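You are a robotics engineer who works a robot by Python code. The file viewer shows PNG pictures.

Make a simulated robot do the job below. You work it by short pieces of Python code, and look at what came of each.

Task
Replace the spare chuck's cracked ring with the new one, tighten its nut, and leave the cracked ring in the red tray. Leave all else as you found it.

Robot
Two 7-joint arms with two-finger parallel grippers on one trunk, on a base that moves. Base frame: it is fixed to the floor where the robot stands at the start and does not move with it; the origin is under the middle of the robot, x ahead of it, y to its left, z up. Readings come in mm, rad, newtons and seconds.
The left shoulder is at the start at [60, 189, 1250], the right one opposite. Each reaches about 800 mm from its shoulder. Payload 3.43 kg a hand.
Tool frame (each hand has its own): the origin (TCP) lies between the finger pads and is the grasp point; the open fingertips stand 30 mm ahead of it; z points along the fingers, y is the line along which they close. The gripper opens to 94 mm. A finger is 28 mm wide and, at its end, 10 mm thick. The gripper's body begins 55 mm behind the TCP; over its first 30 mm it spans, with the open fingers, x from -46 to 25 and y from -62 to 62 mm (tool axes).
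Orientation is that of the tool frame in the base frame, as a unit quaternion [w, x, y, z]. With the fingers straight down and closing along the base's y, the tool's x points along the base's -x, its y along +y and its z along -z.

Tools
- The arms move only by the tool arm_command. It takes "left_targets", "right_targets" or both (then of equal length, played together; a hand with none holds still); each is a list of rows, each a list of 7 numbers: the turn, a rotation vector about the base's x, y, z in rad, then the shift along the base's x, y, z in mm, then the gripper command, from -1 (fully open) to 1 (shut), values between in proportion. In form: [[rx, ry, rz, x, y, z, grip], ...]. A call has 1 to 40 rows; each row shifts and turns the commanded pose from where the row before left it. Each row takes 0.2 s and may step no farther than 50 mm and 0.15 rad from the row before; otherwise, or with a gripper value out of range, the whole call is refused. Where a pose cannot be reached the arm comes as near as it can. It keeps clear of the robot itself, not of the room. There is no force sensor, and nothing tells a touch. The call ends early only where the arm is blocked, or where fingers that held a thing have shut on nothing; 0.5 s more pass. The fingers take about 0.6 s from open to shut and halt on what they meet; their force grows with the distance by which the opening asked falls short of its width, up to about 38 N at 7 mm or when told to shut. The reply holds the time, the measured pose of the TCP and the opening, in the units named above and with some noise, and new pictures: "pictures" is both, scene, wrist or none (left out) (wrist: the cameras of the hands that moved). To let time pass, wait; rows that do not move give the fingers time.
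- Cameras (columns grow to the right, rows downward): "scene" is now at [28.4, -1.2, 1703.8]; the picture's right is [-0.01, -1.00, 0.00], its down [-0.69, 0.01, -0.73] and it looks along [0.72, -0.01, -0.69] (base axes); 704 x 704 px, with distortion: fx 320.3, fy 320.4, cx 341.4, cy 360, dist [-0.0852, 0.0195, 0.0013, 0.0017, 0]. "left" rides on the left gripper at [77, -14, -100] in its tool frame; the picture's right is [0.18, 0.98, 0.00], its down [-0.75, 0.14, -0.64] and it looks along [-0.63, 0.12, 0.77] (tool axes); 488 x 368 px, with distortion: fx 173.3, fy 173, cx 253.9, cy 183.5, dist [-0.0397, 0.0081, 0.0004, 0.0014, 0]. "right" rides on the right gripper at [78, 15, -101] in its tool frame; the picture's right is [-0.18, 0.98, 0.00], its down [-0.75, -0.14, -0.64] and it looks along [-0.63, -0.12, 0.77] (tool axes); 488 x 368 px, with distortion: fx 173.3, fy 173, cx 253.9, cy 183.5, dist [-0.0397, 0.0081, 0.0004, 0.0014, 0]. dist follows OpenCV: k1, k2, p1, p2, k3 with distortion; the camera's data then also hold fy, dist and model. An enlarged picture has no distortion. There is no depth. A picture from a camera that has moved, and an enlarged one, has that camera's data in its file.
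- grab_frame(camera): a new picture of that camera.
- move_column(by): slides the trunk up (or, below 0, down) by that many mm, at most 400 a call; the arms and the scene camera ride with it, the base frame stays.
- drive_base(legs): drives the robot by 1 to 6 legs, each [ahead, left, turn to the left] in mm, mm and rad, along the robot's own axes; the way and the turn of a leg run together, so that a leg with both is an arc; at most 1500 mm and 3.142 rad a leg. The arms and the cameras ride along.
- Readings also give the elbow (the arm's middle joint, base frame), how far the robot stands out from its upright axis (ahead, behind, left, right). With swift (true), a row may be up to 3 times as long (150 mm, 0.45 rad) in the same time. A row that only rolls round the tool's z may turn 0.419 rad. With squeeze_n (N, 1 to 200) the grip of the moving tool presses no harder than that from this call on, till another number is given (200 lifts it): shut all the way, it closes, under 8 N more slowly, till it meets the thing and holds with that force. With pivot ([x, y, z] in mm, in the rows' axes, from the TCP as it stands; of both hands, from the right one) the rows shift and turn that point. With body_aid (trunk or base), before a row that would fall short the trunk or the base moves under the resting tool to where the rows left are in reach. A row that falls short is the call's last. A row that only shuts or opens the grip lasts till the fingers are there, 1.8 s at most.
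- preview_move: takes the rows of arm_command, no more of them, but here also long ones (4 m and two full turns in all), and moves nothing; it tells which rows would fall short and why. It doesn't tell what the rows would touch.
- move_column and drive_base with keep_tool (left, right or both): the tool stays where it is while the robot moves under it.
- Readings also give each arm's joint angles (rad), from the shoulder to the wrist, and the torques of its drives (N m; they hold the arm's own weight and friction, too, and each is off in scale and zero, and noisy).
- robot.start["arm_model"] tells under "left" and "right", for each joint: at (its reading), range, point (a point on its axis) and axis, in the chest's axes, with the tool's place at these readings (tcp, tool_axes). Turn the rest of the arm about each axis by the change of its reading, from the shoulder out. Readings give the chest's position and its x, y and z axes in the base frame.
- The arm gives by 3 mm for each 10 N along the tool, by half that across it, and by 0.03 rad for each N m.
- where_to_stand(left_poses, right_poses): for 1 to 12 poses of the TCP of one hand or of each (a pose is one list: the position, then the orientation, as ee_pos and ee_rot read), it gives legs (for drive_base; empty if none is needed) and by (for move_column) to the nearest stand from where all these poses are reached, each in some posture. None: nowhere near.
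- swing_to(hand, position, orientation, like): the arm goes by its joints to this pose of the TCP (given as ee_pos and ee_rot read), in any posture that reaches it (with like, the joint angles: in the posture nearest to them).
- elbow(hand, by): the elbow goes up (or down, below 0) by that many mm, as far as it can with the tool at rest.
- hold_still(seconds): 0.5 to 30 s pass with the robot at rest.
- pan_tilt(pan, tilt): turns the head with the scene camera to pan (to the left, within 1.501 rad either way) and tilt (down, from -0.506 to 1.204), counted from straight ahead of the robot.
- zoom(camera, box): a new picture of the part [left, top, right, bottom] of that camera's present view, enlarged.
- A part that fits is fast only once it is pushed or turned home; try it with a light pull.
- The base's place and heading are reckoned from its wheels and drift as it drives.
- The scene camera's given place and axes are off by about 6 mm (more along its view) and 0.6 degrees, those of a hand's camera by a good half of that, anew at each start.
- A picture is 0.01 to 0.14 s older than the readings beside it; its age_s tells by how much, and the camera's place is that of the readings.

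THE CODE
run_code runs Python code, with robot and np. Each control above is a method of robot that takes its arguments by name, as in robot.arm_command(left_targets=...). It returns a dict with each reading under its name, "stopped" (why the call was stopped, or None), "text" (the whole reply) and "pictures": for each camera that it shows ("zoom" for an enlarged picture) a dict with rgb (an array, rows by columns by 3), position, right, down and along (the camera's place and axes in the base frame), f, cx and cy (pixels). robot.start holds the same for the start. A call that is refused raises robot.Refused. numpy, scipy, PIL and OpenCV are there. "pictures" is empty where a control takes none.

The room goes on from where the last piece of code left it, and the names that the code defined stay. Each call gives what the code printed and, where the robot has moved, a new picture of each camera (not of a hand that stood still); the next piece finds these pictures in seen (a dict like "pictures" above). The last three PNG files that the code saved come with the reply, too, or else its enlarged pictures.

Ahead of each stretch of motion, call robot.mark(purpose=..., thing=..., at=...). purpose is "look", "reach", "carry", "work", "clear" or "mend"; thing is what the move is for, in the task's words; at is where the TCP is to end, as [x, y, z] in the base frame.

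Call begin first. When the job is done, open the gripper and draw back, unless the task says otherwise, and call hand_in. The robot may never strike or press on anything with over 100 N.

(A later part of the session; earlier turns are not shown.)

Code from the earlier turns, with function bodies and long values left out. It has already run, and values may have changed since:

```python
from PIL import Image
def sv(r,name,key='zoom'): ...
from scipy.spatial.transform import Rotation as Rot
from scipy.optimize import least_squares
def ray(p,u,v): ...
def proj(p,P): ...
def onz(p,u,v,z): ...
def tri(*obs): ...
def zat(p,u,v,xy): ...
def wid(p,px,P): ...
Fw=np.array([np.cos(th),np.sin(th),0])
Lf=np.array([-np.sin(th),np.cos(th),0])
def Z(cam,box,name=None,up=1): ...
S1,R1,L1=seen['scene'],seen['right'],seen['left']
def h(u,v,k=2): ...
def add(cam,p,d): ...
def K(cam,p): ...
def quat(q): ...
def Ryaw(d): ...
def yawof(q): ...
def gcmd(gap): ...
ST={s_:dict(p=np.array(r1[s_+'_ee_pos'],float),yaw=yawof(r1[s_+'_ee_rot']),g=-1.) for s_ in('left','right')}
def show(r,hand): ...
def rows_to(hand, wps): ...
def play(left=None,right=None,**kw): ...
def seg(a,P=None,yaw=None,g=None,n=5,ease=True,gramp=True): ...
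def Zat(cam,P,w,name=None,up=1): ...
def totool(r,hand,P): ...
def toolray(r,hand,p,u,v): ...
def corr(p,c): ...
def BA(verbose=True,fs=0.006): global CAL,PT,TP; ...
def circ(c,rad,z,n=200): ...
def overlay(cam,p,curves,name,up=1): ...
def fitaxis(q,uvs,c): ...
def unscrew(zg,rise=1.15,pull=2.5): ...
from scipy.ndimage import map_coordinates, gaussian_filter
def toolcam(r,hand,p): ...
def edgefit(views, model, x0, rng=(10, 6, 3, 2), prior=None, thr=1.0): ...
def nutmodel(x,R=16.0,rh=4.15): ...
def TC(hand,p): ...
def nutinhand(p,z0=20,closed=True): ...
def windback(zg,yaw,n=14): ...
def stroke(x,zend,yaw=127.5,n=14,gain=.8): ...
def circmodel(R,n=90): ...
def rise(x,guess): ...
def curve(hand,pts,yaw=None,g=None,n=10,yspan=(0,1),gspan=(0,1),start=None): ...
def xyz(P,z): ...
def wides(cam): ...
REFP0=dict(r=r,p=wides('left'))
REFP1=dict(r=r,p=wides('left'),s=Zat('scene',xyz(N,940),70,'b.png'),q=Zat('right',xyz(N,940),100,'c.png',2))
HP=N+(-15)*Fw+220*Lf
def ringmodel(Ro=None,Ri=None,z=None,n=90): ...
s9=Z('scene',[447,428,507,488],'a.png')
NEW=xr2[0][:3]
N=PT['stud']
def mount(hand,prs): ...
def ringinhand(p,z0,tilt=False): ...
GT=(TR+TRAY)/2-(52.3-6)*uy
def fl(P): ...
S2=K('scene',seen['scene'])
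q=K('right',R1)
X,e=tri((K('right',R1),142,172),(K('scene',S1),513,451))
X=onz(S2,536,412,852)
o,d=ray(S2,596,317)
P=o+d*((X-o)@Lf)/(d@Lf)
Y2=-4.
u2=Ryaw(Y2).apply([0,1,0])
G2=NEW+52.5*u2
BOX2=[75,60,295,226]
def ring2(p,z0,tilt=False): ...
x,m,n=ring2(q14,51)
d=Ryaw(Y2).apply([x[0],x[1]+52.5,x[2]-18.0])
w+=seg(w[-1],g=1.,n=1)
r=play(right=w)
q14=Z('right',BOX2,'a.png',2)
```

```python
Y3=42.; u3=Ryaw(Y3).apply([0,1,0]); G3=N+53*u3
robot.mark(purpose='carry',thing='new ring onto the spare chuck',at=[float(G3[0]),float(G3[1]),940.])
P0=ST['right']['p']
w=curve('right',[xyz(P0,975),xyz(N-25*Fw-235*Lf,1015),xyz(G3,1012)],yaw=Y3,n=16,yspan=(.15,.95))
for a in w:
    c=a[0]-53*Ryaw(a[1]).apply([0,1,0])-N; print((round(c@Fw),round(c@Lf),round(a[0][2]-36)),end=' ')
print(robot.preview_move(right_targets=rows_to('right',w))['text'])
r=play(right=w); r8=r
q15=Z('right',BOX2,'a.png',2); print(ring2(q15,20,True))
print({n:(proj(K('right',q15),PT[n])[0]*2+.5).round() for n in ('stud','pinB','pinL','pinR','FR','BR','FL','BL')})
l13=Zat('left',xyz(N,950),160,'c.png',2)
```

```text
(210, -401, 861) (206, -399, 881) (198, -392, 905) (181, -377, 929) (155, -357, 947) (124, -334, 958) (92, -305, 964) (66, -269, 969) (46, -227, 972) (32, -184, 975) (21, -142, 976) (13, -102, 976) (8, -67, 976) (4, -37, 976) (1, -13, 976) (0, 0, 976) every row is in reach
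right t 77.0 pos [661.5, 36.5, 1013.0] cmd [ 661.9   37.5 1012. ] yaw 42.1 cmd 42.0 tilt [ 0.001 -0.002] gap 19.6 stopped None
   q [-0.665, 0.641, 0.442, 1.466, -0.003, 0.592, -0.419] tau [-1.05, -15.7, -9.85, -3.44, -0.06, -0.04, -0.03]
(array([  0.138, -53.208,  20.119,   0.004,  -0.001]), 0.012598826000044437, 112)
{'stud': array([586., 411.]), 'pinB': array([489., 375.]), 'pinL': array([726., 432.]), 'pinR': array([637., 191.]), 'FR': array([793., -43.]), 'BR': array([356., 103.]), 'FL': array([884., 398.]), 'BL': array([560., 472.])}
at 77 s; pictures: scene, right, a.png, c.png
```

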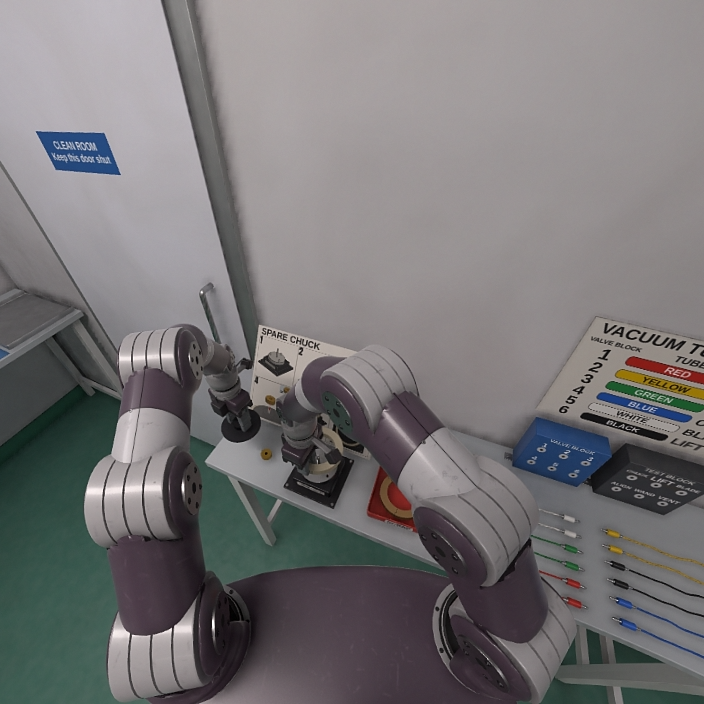

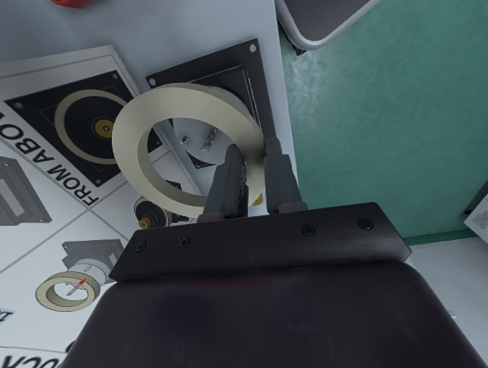

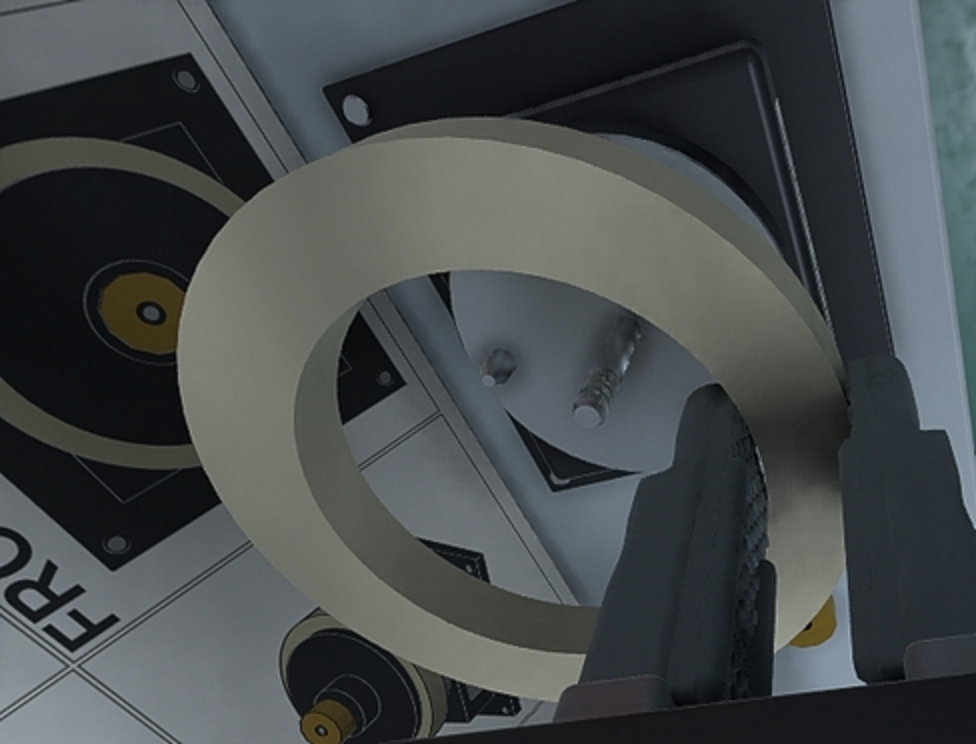

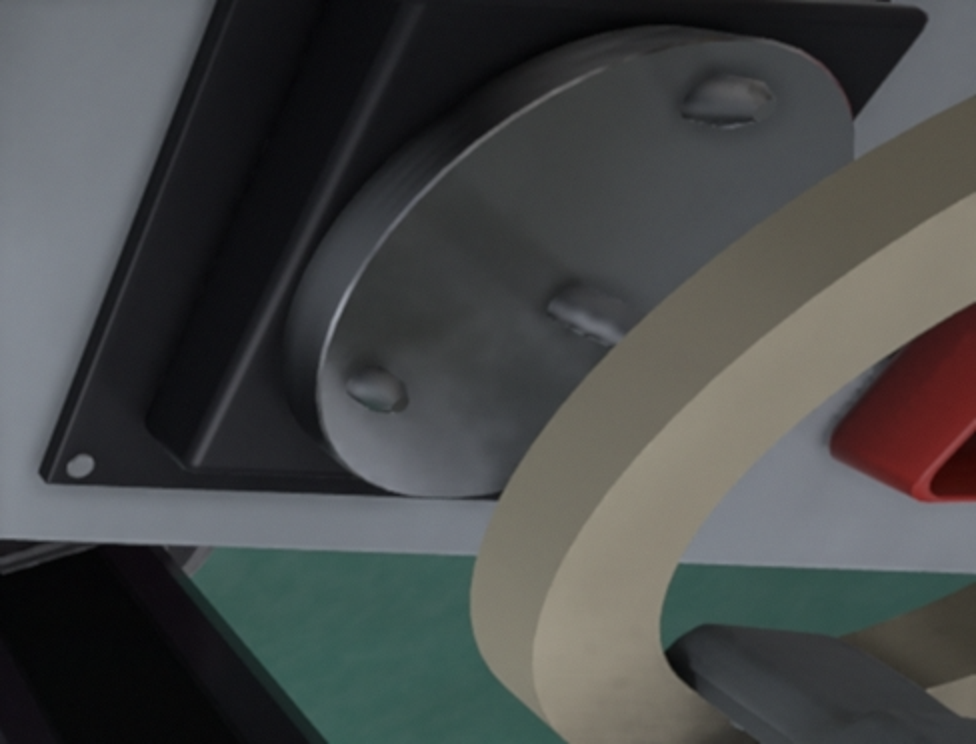

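```python
def pnp(hand,r,obs,sr=.004):
    R_=quat(r[hand+'_ee_rot']); p0=np.array(r[hand+'_ee_pos'])
    def res(x):
        Ri=(Rot.from_rotvec(x[:3])*R_).inv(); out=[]
        for p,n,uv in obs: out+=list((proj(TC(hand,p),Ri.apply(PT[n]-p0-x[3:]))[0]-uv)/.6)
        return np.r_[out,x[:3]/sr,x[3:]/3]
    s=least_squares(res,np.zeros(6)); print('pnp',s.x[:3]*1e3,s.x[3:],'res',np.abs(s.fun[:-6]).max()*.6)
    return p0+s.x[3:],Rot.from_rotvec(s.x[:3])*R_
xr=ring2(q15,20,True)[0]
pp,RR=pnp('right',r,[(q15,n,h(*uv)) for n,uv in dict(stud=(588,416.5),pinB=(489,380.5),BR=(356,110),cc=(151.5,313),dot=(185,79),dot3=(384,379)).items()])
c=pp+RR.apply(xr[:3]+[0,0,16]); d=N-c; print('ring bottom centre',c,'off',d[:2])
r=play(right=seg('right',ST['right']['p']+[d[0],d[1],921-c[2]],n=5))
q16=Z('right',BOX2,'a.png',2); l13=Zat('left',xyz(N,930),160,'c.png',2); Zat('scene',xyz(N,920),70,'b.png')
print({n:(proj(K('right',q16),PT[n])[0]*2+.5).round() for n in ('stud','pinB','pinL','pinR','FR','BR','FL','BL')})
```

```text
pnp [ 2.104  6.411 -2.658] [-0.573 -0.367 -0.432] res 1.0409544890747782
ring bottom centre [696.18   -3.529 976.238] off [1.233 1.667]
right t 78.3 pos [662.2, 37.9, 957.9] cmd [663.2  39.2 956.8] yaw 42.1 cmd 42.0 tilt [ 0.001 -0.002] gap 19.3 stopped None
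   q [-0.667, 0.771, 0.475, 1.396, -0.005, 0.497, -0.415] tau [-0.34, -16.45, -9.43, -2.93, 0.04, -0.06, -0.02]
{'stud': array([515., 560.]), 'pinB': array([408., 483.]), 'pinL': array([708., 546.]), 'pinR': array([585., 263.]), 'FR': array([792., -46.]), 'BR': array([245., 137.]), 'FL': array([900., 478.]), 'BL': array([520., 557.])}
at 78 s; pictures: scene, right, a.png, c.png, b.png
```

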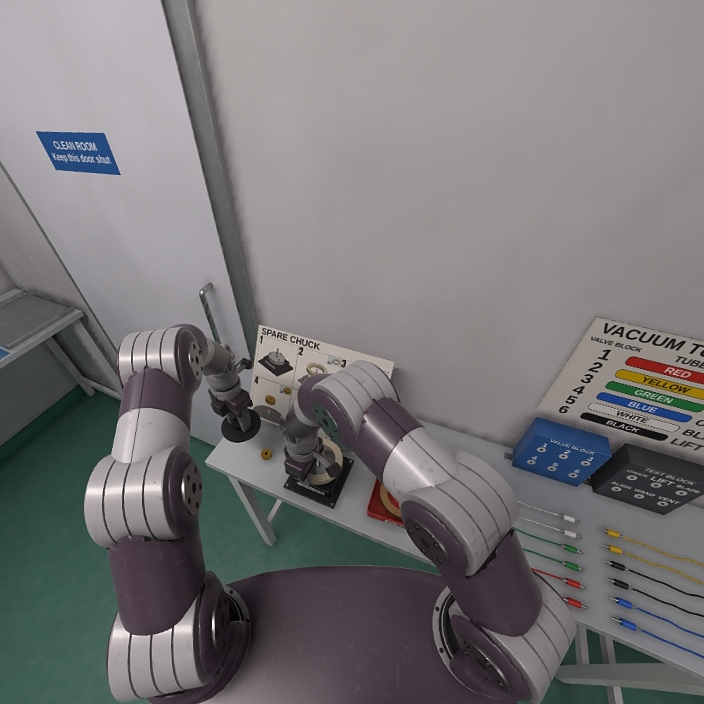

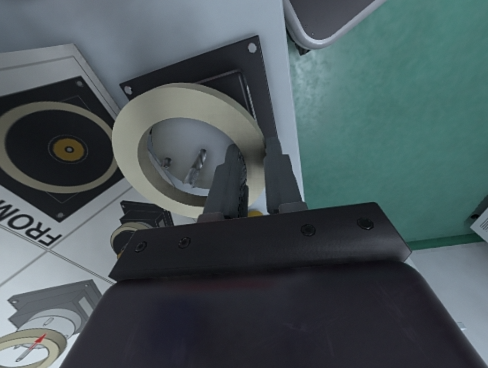

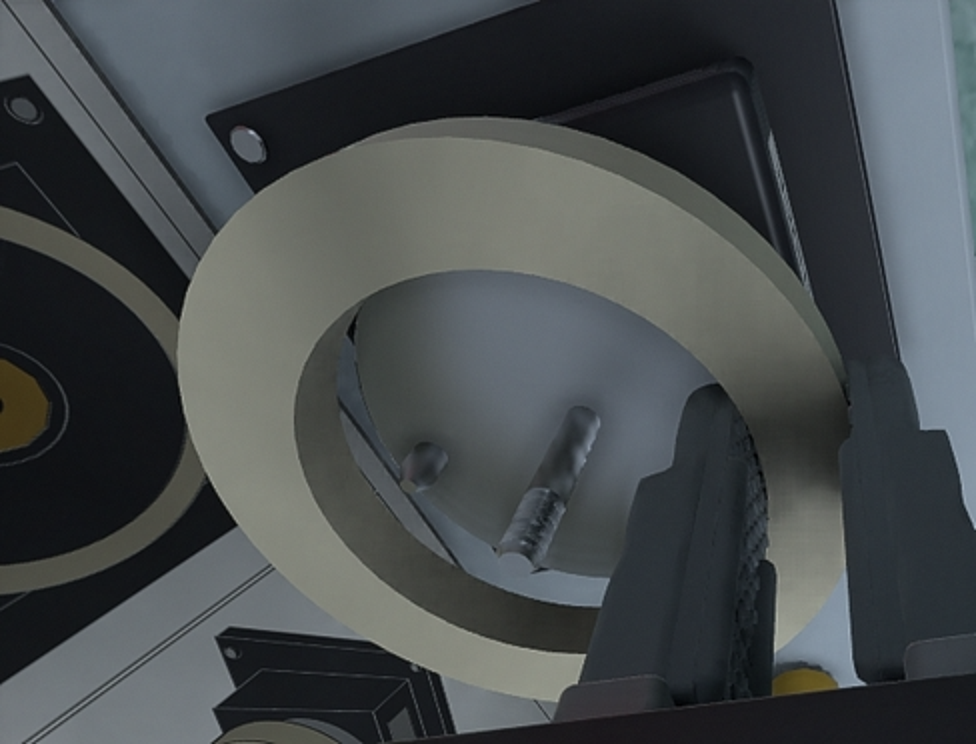

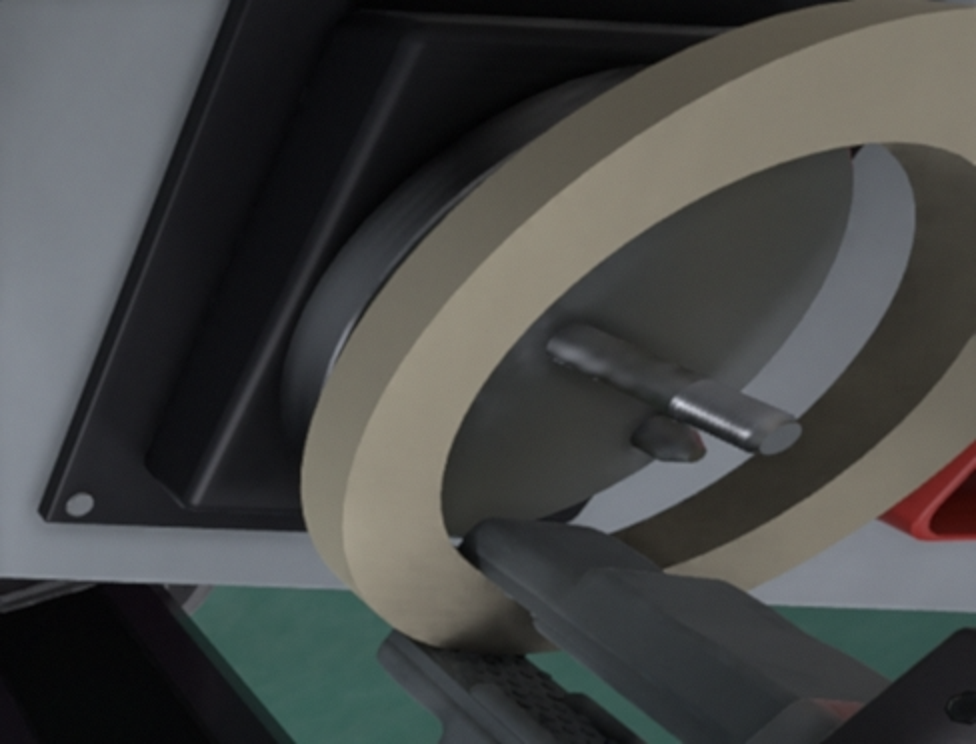

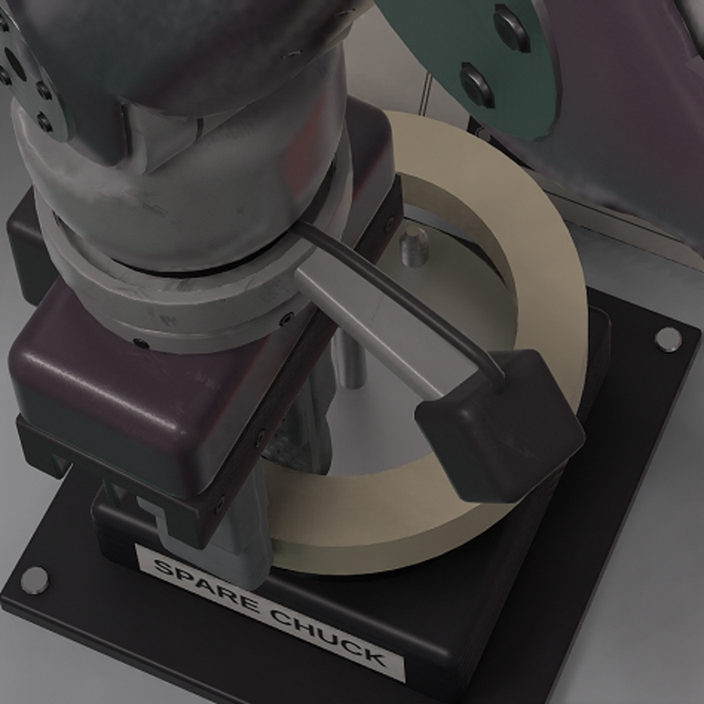

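```python
pp,RR=pnp('right',r,[(q16,n,h(*uv)) for n,uv in dict(stud=(514,566),pinB=(408,486),BR=(247,144),dot=(22,109)).items()])
c=pp+RR.apply(xr[:3]+[0,0,16]); d=N-c; print('ring bottom centre',c,'off',d[:2])
if np.hypot(*d[:2])<3:
    w=seg('right',ST['right']['p']+[d[0],d[1],-4],n=1)
    w+=seg(w[-1],ST['right']['p']+[d[0],d[1],902-c[2]],n=4,ease=False)
    r=play(right=w)
    q16=Z('right',BOX2,'a.png',2); print(ring2(q16,20,True)); l13=Zat('left',xyz(N,920),160,'c.png',2); s12=Zat('scene',xyz(N,920),70,'b.png')
```

```text
pnp [ 0.762 -0.798 -1.234] [-1.447 -0.834  0.027] res 0.6691551870131889
ring bottom centre [696.323  -2.594 921.906] off [1.09  0.732]
right t 79.6 pos [663.3, 38.2, 939.8] cmd [664.3  39.9 936.9] yaw 41.8 cmd 42.0 tilt [ 0.001 -0.004] gap 19.3 stopped None
   q [-0.668, 0.822, 0.478, 1.361, -0.009, 0.48, -0.41] tau [-0.76, -13.17, -8.37, -2.75, -0.07, -0.15, -0.02]
(array([  0.119, -53.303,  20.34 ,   0.006,  -0.001]), 0.01361284744762725, 112)
at 80 s; pictures: scene, right, a.png, c.png, b.png
```

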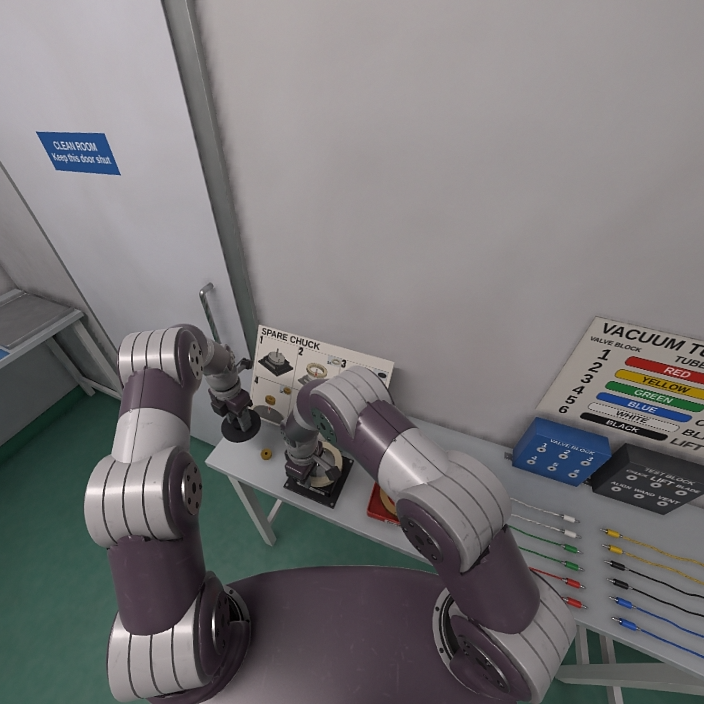

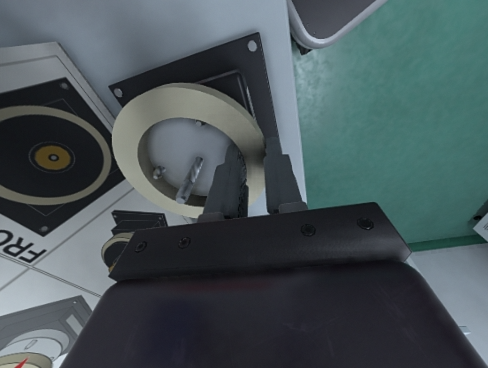

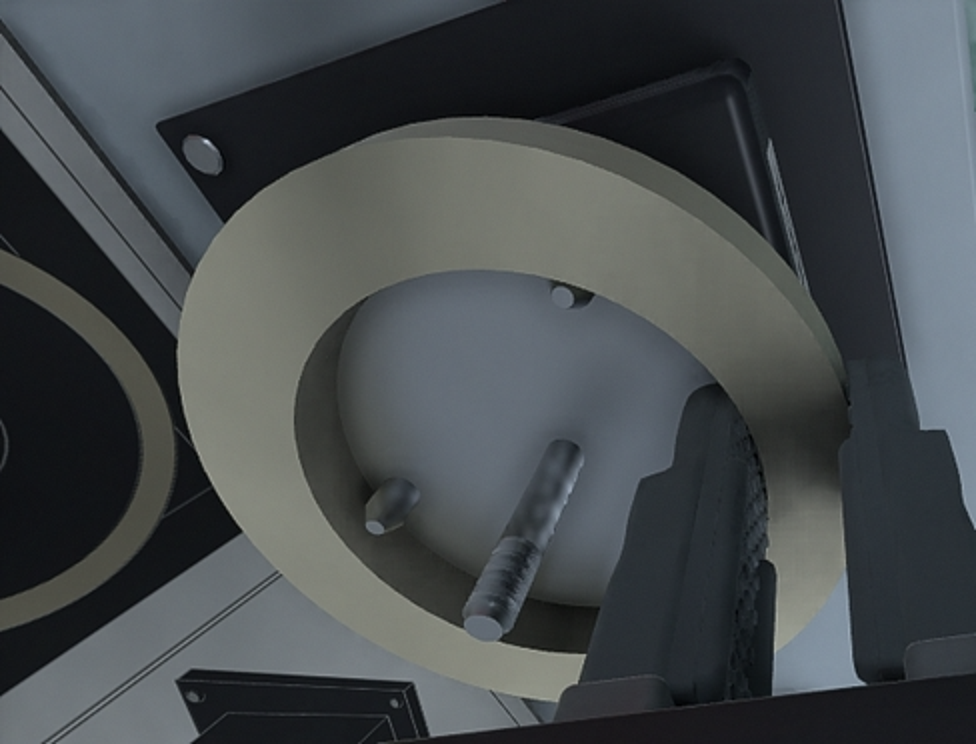

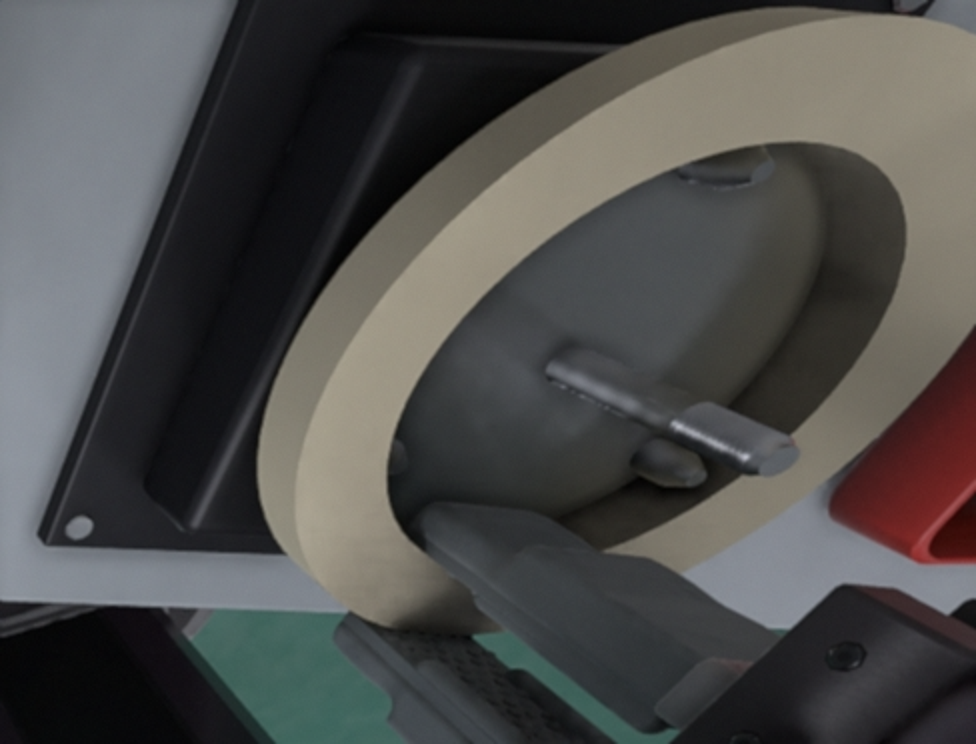

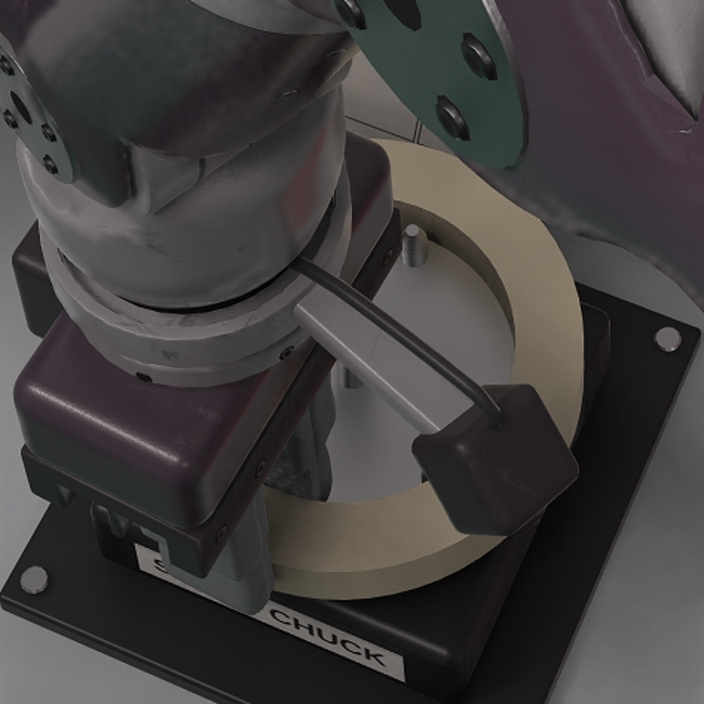

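```python
PK=xyz(N+55*Fw-250*Lf,1065)
robot.mark(purpose='clear',thing='new ring',at=[float(v) for v in PK])
P0=ST['right']['p']+[-.3,-.5,0]
w=seg('right',P0+[0,0,1],None,gcmd(34),n=2,gramp=False)
w+=seg(w[-1],xyz(P0,966),n=2,ease=False)
w+=curve('right',[xyz(P0,1050),PK],yaw=0.,n=11,start=w[-1],yspan=(.2,1))
print([(round(np.linalg.norm(a[0][:2]-P0[:2])),round(a[0][2])) for a in w])
w=seg('right',P0+[0,0,1],None,gcmd(34),n=2,gramp=False)
w+=curve('right',[xyz(P0,965),xyz(P0,1045),PK],yaw=0.,n=13,start=w[-1],yspan=(.3,1))
print([(round(np.linalg.norm(a[0][:2]-P0[:2])),round(a[0][2])) for a in w])
w=w[:2]+[w[1]]+w[2:]
r=play(right=w)
s13=Zat('scene',xyz(N,920),60,'a.png'); q17=Zat('right',xyz(N,930),130,'b.png',2)
print(edgefit([(K('scene',s13),None)],ringmodel(63,44.5,920.4),[N[0],N[1]],rng=(12,6,3)))
```

```text
[(0, 937), (0, 938), (0, 952), (0, 966), (2, 978), (12, 998), (35, 1017), (66, 1032), (103, 1043), (141, 1051), (179, 1056), (214, 1060), (243, 1063), (266, 1064), (278, 1065)]
[(0, 937), (0, 938), (0, 949), (0, 969), (0, 995), (12, 1021), (45, 1034), (81, 1042), (118, 1049), (155, 1054), (190, 1057), (221, 1060), (247, 1063), (267, 1064), (278, 1065)]
right t 83.7 pos [561.6, -221.5, 1064.2] cmd [ 563.1 -219.8 1065. ] yaw -0.1 cmd 0.0 tilt [-0.004  0.004] gap 34.3 stopped None
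   q [0.033, 0.258, 0.539, 1.848, 0.007, 0.497, -0.394] tau [-0.92, -10.59, -8.43, -2.93, -0.01, 0.04, 0.01]
(array([699.483,  -2.091]), 0.570244460566883, 178)
at 84 s; pictures: scene, right, a.png, b.png
```

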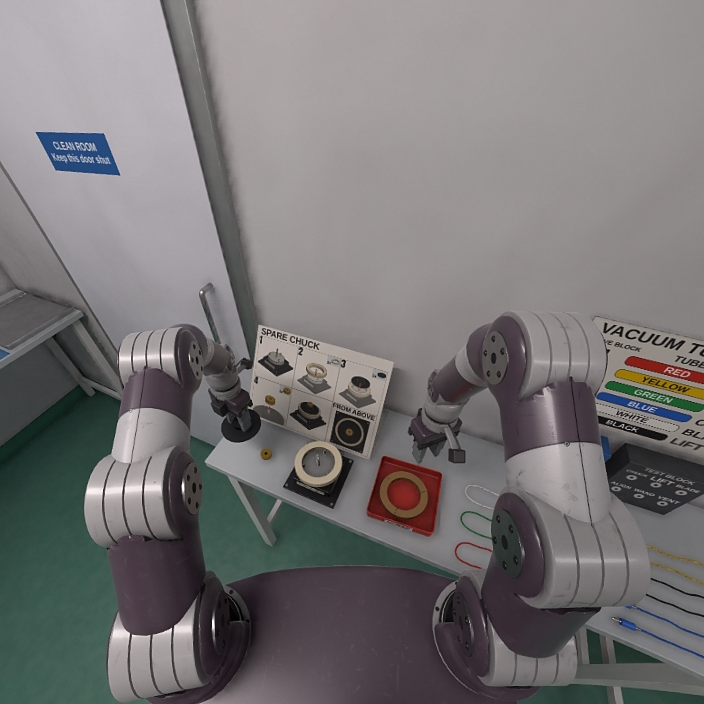

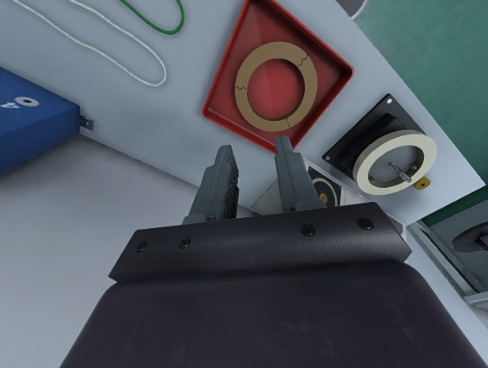

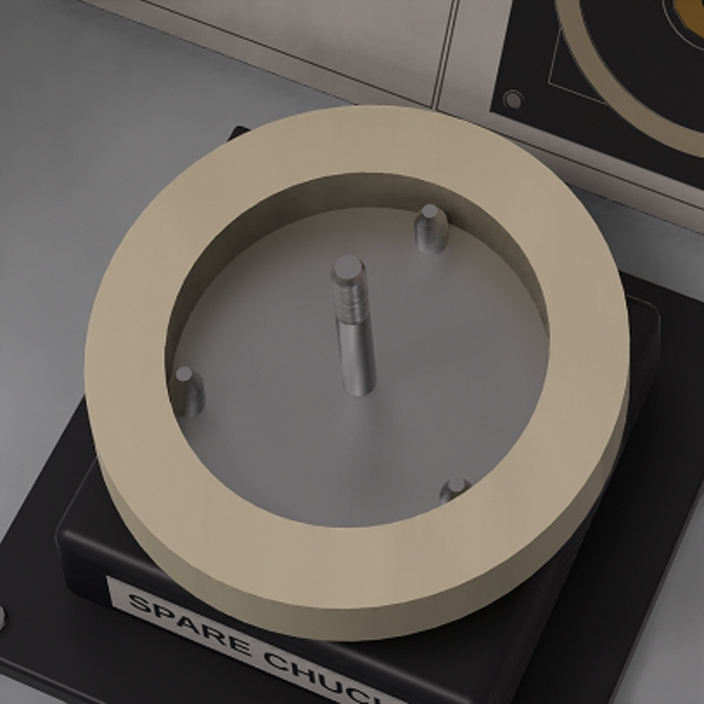

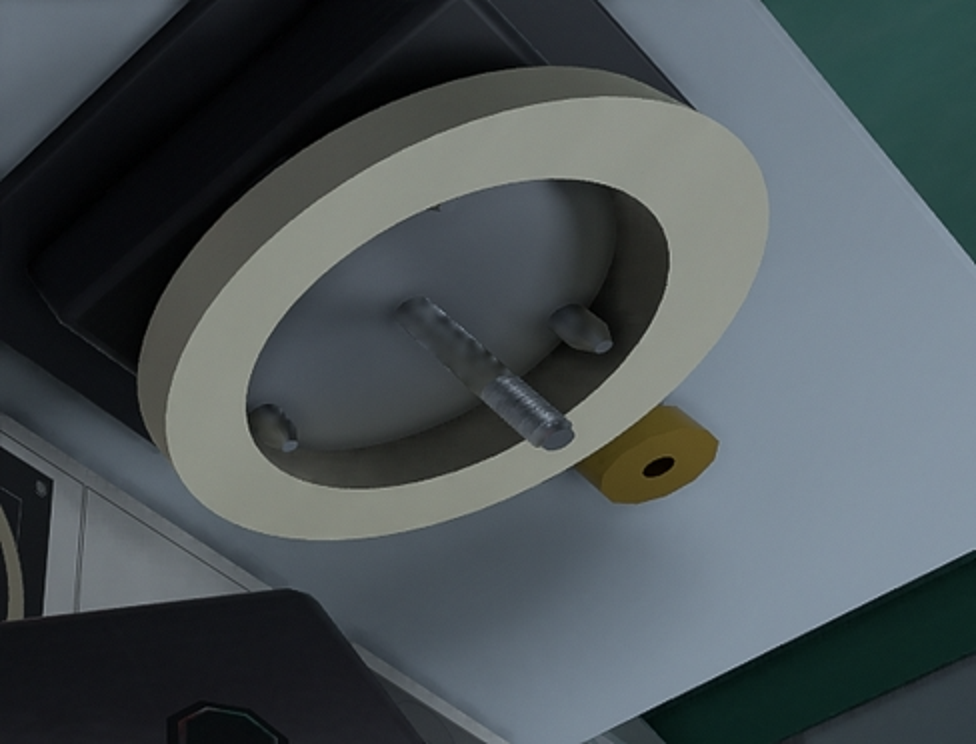

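```python
robot.mark(purpose='carry',thing="spare chuck's clamp plate back onto the stud",at=[697.,-1.,961.])
PP=np.array([698.8,-0.7,0])
w=curve('left',[xyz((PP*3+HP)/4,1025),xyz(PP,1022),xyz(PP,1001.5)],n=10)
r=play(left=w)
pw=wides('left'); Z('left',[152,22,362,180],'a.png',2)
s14=Zat('scene',xyz(N,940),70,'b.png'); q18=Zat('right',xyz(N,940),130,'c.png',2)
```

```text
left t 86.9 pos [697.8, -2.8, 1001.4] cmd [ 698.8   -0.7 1001.5] yaw 127.4 cmd 127.5 tilt [0.002 0.004] gap 38.9 stopped None
   q [-0.335, 0.604, 0.487, 1.538, -0.005, 0.511, 2.922] tau [-0.08, -14.7, -8.73, -2.27, -0.06, -0.09, 0.06]
at 87 s; pictures: scene, left, a.png, b.png, c.png
```

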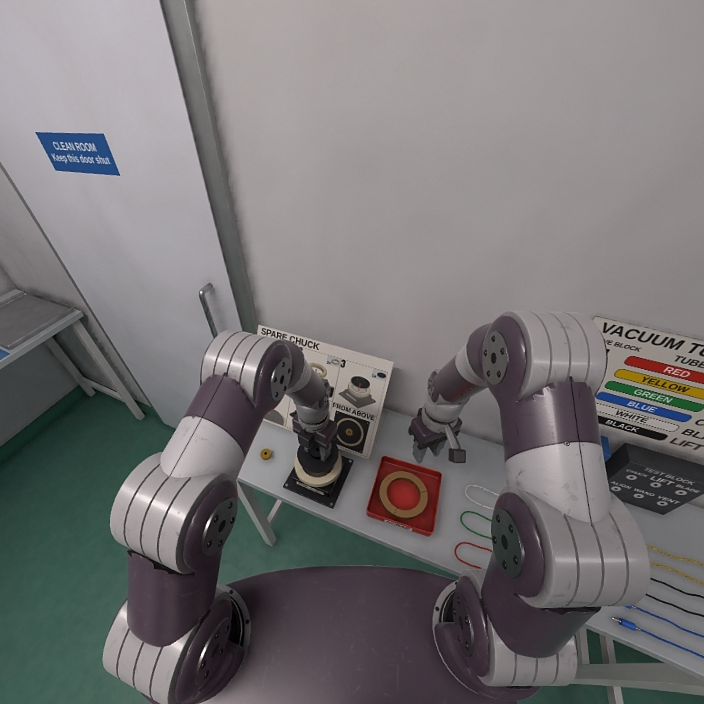

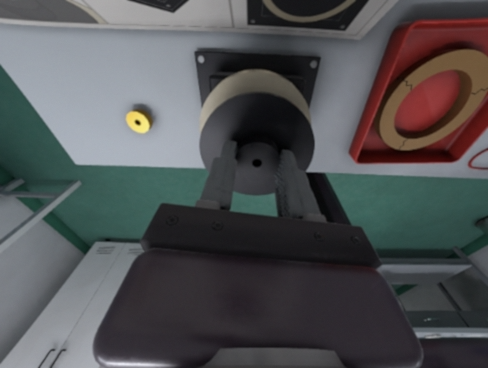

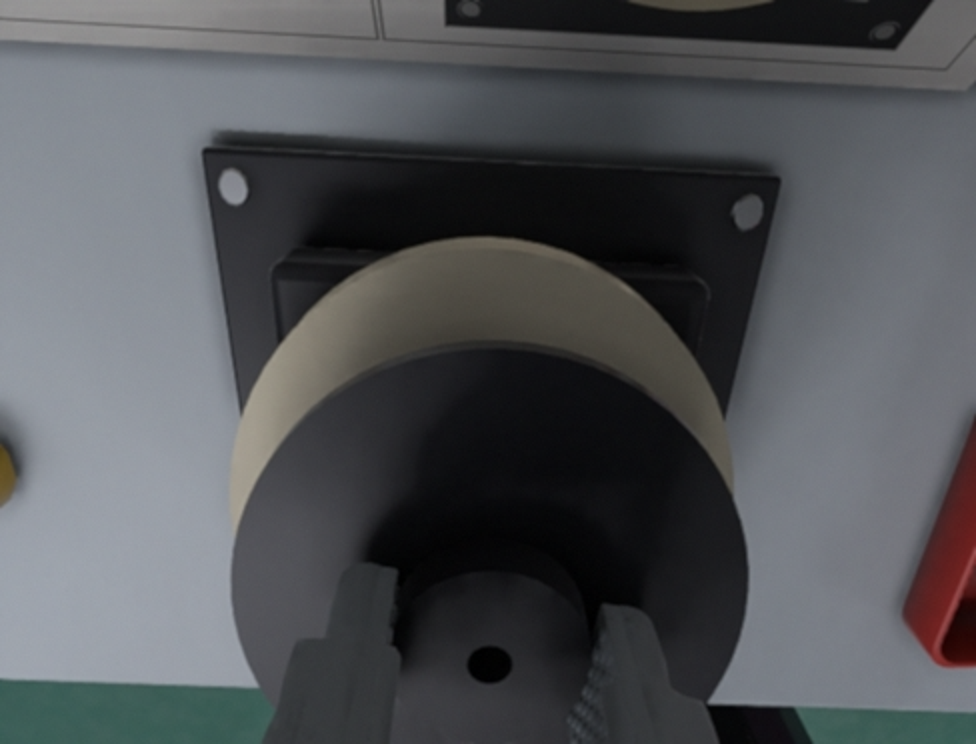

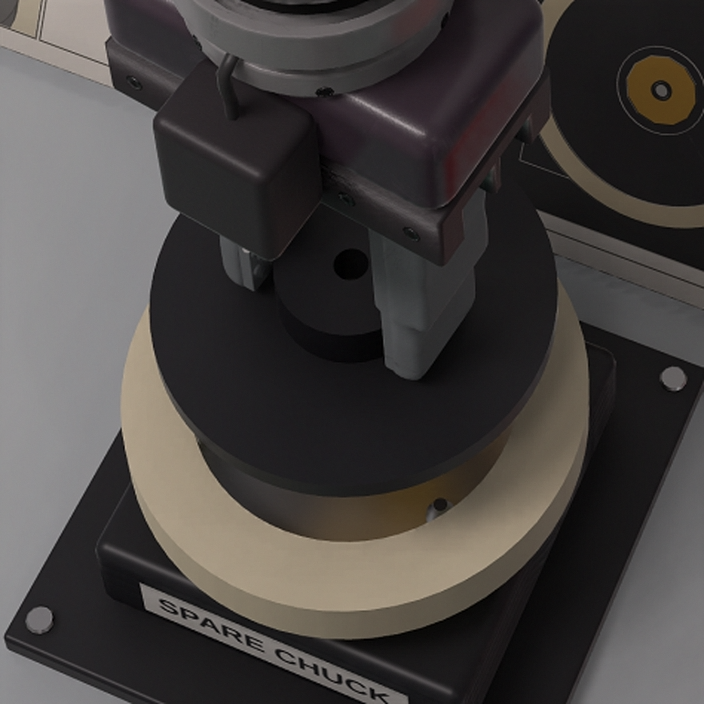

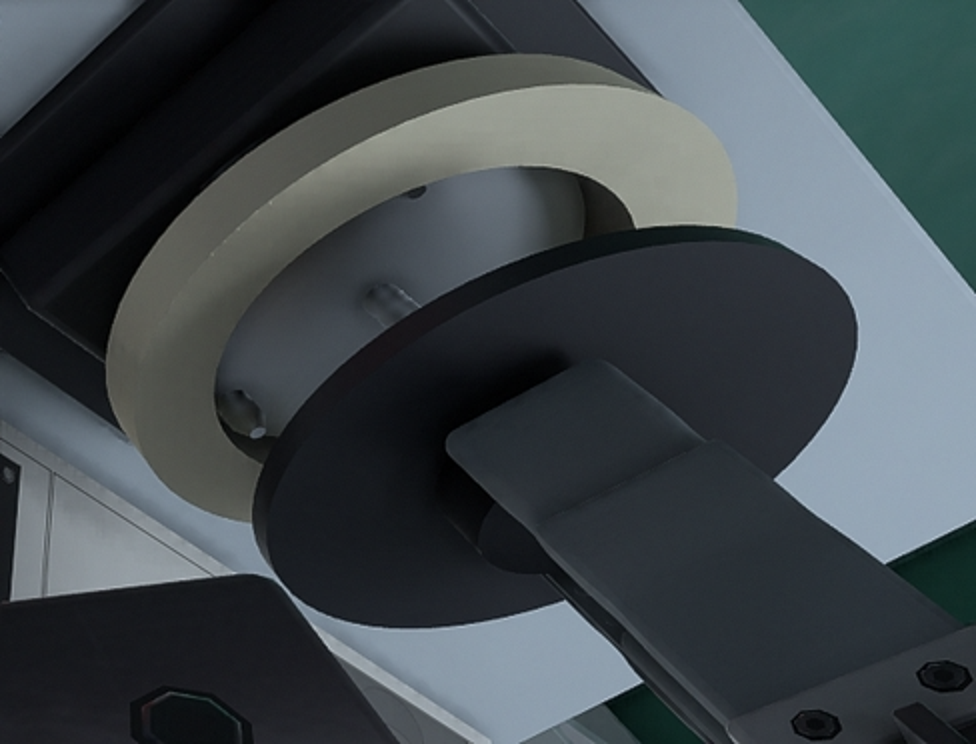

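```python
from scipy import ndimage as ndi
def blob(p,uv,R=14,dark=False):
    g=p['rgb'].astype(float).mean(2); g=-g if dark else g; u,v=uv
    for it in range(3):
        x0,y0=int(round(u))-R,int(round(v))-R
        if x0<0 or y0<0 or x0+2*R+1>g.shape[1] or y0+2*R+1>g.shape[0]: return None
        c=ndi.zoom(gaussian_filter(g[y0:y0+2*R+1,x0:x0+2*R+1],.5),(4*2*R+1)/(2*R+1),order=1)
        lo=np.percentile(c,30); mid=c[2*R:6*R,2*R:6*R]; hi=np.percentile(mid,95)
        lab,nn=ndi.label(ndi.binary_fill_holes(c>(lo+hi)/2)); best=None
        for i in range(1,nn+1):
            yy,xx=np.nonzero(lab==i)
            if len(yy)<60: continue
            dd=np.hypot(xx.mean()-4*R,yy.mean()-4*R)
            if best is None or dd<best[0]: best=(dd,xx.mean()/4+x0,yy.mean()/4+y0)
        if best is None: return None
        u,v=best[1:]
    return np.array([u,v])
def lpose(r,ps,names=('BL','BR','dot','dot3'),sr=.002):
    obs=[]
    for p in ps[1:]:
        for n in names:
            uv=blob(p,proj(K('left',p),PT[n])[0],R=28 if n[0]=='B' else 20)
            if uv is not None: obs.append((p,n,uv))
    print([(o[1],o[2].round(1).tolist()) for o in obs])
    return pnp('left',r,obs,sr)
HOLE=np.array([0,0,41.])
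for nm,rd,ps in [('ref0',REFP0['r'],REFP0['p']),('ref1',REFP1['r'],REFP1['p']),('now',r,pw)]:
    pp,RR=lpose(rd,ps); print(nm,pp+RR.apply(HOLE))
Image.fromarray(np.vstack([np.hstack([REFP1['p'][1]['rgb'],REFP1['p'][2]['rgb']]),np.hstack([pw[1]['rgb'],pw[2]['rgb']])])).save('a.png')
for p,uv,z in [(REFP1['s'],(347.5,290),971),(s14,(350.5,264),982.8)]:
    q=K('scene',p); hh=blob(p,uv,24,True); b1=blob(p,(40,619),24); b2=blob(p,(674,378),24)
    print(hh,b1,b2,onz(q,*hh,z)-(onz(q,*b1,858.7)+onz(q,*b2,858.7))/2)
```

```text
[('BL', [192.7, 267.3]), ('dot3', [450.9, 64.9]), ('BR', [304.1, 294.2])]
pnp [ 0.739 -0.409  1.499] [ 0.796 -1.39   0.071] res 0.6433585663273221
ref0 [696.885  -1.313 920.472]
[('BL', [224.7, 261.5]), ('dot3', [452.9, 85.8]), ('BR', [270.8, 285.3]), ('dot', [406.9, 106.5])]
pnp [ 0.292 -0.753 -1.011] [ 0.784 -1.191  0.077] res 0.6326925740040963
ref1 [697.487  -1.532 949.078]
[('BL', [232.0, 266.8]), ('dot3', [449.0, 101.5]), ('BR', [254.8, 289.1]), ('dot', [380.9, 120.9])]
pnp [ 0.297 -0.475  0.309] [ 0.318 -0.862 -0.543] res 0.5128701862594767
now [698.21   -3.502 959.858]
[346.935 289.587] [ 39.856 617.884] [674.081 376.944] [ -0.868  -0.566 112.3  ]
[350.412 263.926] [ 38.821 619.25 ] [673.472 377.898] [ -0.714  -2.513 124.1  ]
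at 87 s; pictures: a.png
```

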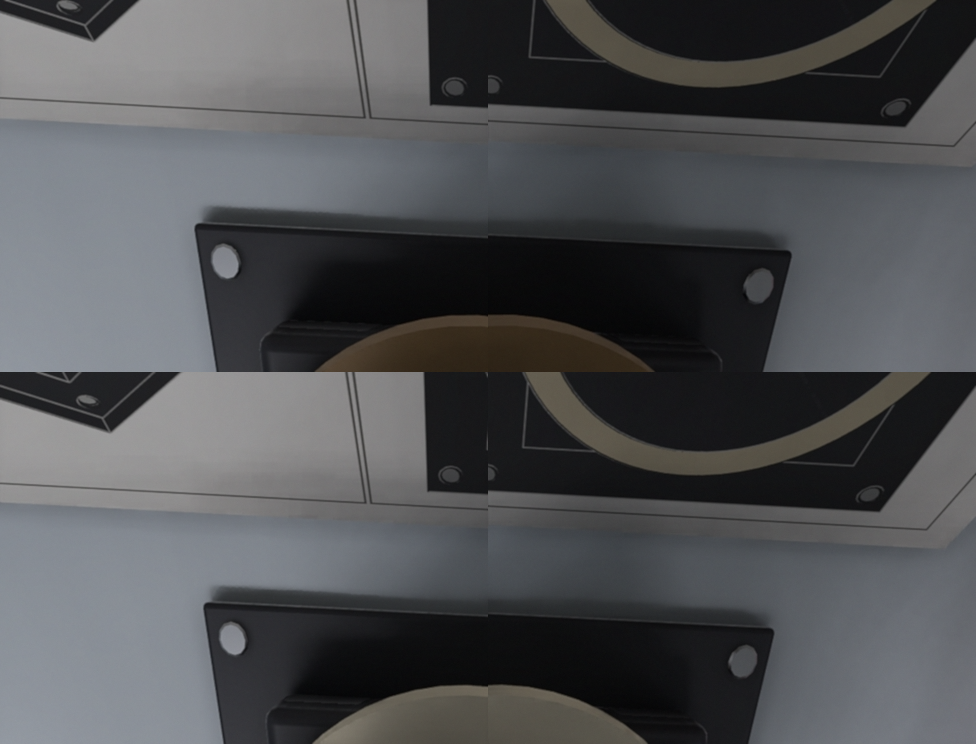

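```python
TGT=np.array([697.5,-1.65])
r=play(left=seg('left',ST['left']['p']+[-.7,1.9,-1.5],n=2))
pw=wides('left'); pp,RR=lpose(r,pw); c=pp+RR.apply(HOLE); d=TGT-c[:2]; print(c,d)
if np.hypot(*d)<.7:
    r=play(left=seg('left',ST['left']['p']+[d[0]*.7,d[1]*.7,-7],n=3,ease=False))
    pw=wides('left'); pp,RR=lpose(r,pw); c=pp+RR.apply(HOLE); d=TGT-c[:2]; print(c,d)
```

```text
left t 87.7 pos [697.3, 0.6, 999.0] cmd [ 698.1    1.2 1000. ] yaw 127.4 cmd 127.5 tilt [0.002 0.004] gap 38.9 stopped None
   q [-0.33, 0.599, 0.492, 1.545, -0.005, 0.504, 2.916] tau [-0.83, -13.95, -9.08, -2.81, -0.03, 0.0, 0.09]
[('BL', [237.9, 255.1]), ('dot3', [458.2, 86.0]), ('BR', [265.3, 277.8]), ('dot', [394.3, 105.7])]
pnp [ 0.242 -0.638  0.368] [ 0.328 -0.85   1.606] res 0.6033519232014442
[697.727  -0.093 959.607] [-0.227 -1.557]
at 88 s; pictures: scene, left, 213_zoom.png, 214_zoom.png, 215_zoom.png
```

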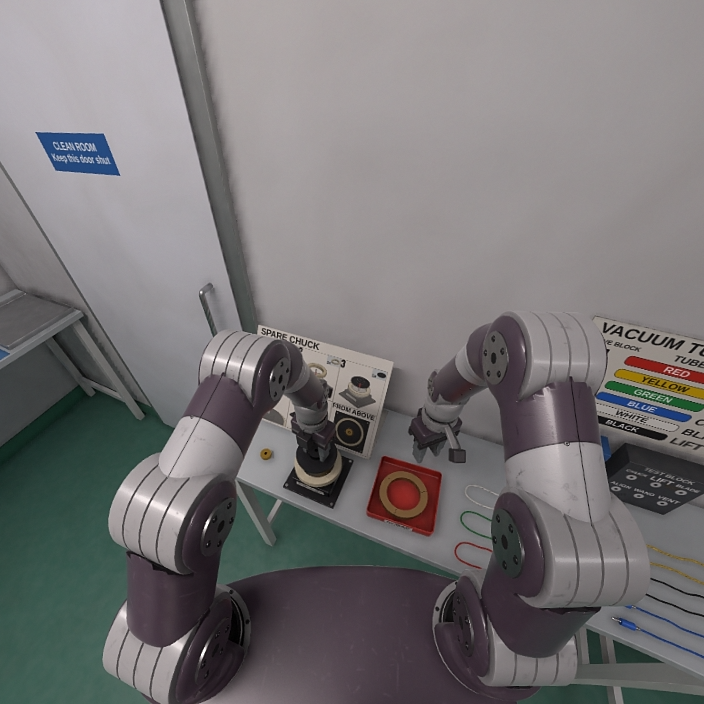

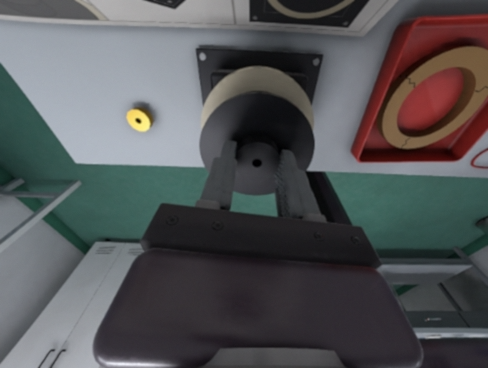

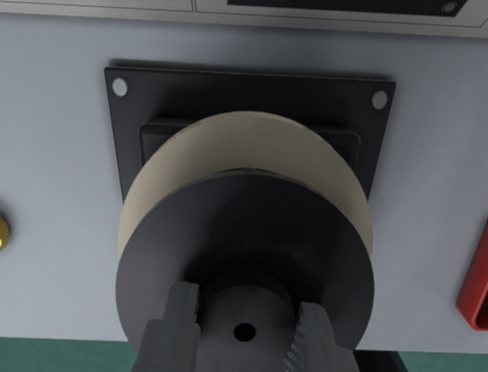

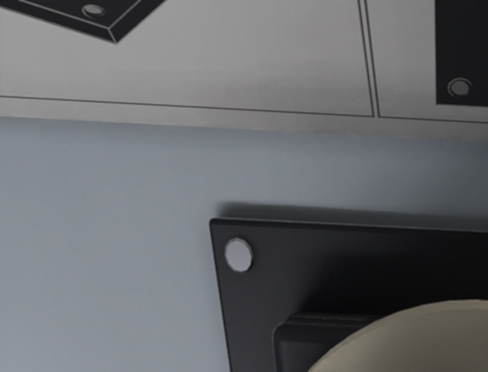

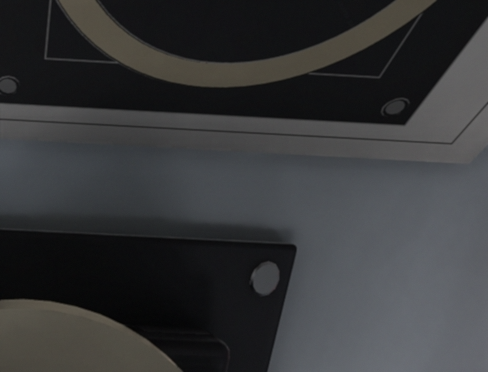

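```python
def where(r,H=HOLE):
    pw=wides('left'); pp,RR=lpose(r,pw); c=pp+RR.apply(H); d=TGT-c[:2]; print('hole',c,'off',d); Image.fromarray(pw[0]['rgb']).save('a.png'); return c,d
r=play(left=seg('left',ST['left']['p']+[-.2,-1.2,-1.5],n=2)); c,d=where(r)
if np.hypot(*d)<.9:
    r=play(left=seg('left',ST['left']['p']+[d[0]*.5,d[1]*.5,-6],n=3,ease=False)); c,d=where(r)
```

```text
left t 88.4 pos [697.1, 0.7, 998.9] cmd [697.9   0.  998.5] yaw 127.4 cmd 127.5 tilt [0.002 0.004] gap 38.9 stopped None
   q [-0.332, 0.606, 0.492, 1.541, -0.005, 0.501, 2.918] tau [-0.22, -14.64, -8.81, -2.59, -0.02, -0.07, 0.07]
[('BL', [234.6, 258.0]), ('dot3', [455.0, 88.9]), ('BR', [263.2, 280.9]), ('dot', [392.5, 108.7])]
pnp [ 0.28  -0.63   0.508] [ 0.459 -1.903  0.469] res 0.6239998242630804
hole [697.657  -1.044 958.369] off [-0.157 -0.606]
left t 89.3 pos [699.0, 0.2, 992.9] cmd [697.8  -0.3 992.5] yaw 127.4 cmd 127.5 tilt [0.002 0.004] gap 38.9 stopped None
   q [-0.332, 0.618, 0.497, 1.534, -0.005, 0.492, 2.918] tau [-0.5, -14.72, -8.83, -2.59, -0.06, -0.09, 0.12]
[('BL', [229.2, 258.6]), ('dot3', [454.9, 85.0]), ('BR', [269.2, 282.0]), ('dot', [403.1, 105.3])]
pnp [ 0.312 -0.487  0.386] [-1.573 -1.273  0.694] res 0.6341034999378509
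hole [697.52   -0.914 952.595] off [-0.02  -0.736]
at 89 s; pictures: scene, left, a.png
```

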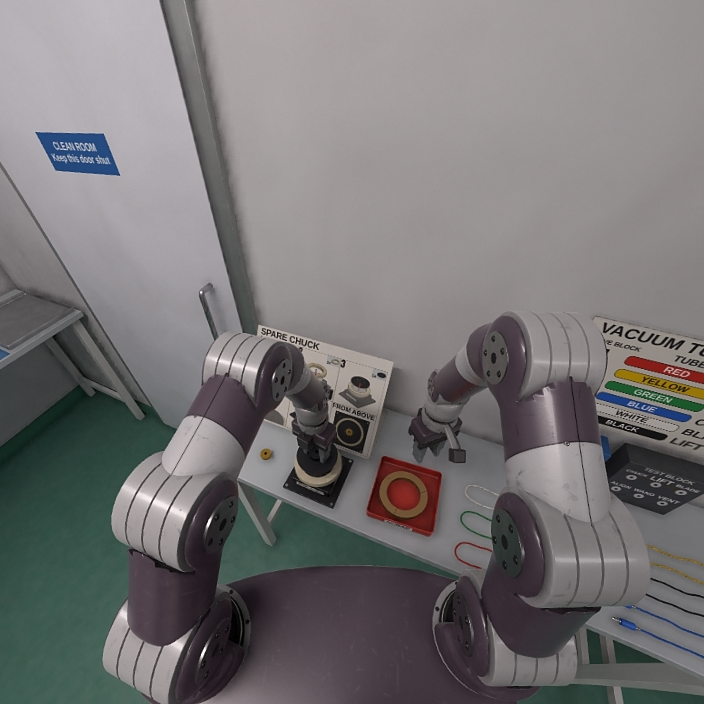

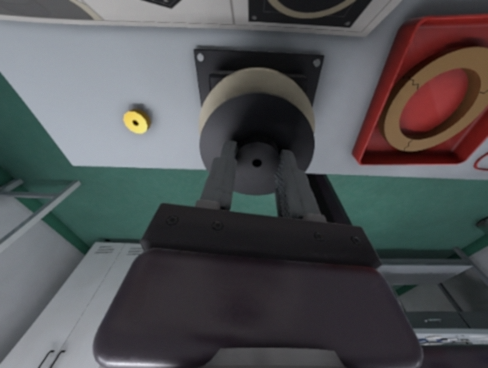

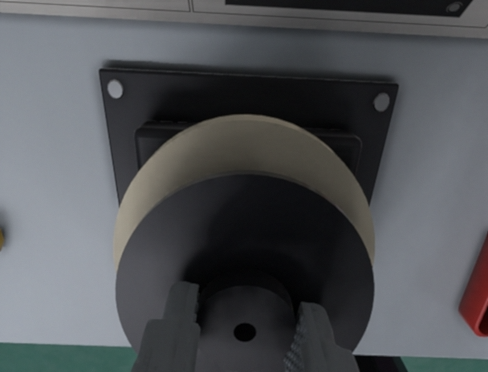

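```python
r=play(left=seg('left',ST['left']['p']+[0,-.3,-34],n=6)); c,d=where(r)
Z('left',[172,82,342,210],'a.png',2); q18=Zat('right',xyz(N,930),130,'c.png',2)
```

```text
left t 90.9 pos [697.1, -0.6, 959.3] cmd [697.8  -0.6 958.5] yaw 127.4 cmd 127.5 tilt [0.001 0.002] gap 38.8 stopped None
   q [-0.332, 0.702, 0.518, 1.487, 0.002, 0.435, 2.911] tau [-0.61, -12.46, -7.45, -1.94, 0.17, -0.17, 0.05]
[('BL', [192.8, 271.7]), ('dot3', [451.7, 68.6]), ('BR', [305.8, 296.8])]
pnp [ 0.739 -0.348 -0.316] [ 0.461 -0.868  1.012] res 0.5392462040826445
hole [697.612  -1.364 919.313] off [-0.112 -0.286]
at 91 s; pictures: scene, left, a.png, c.png
```

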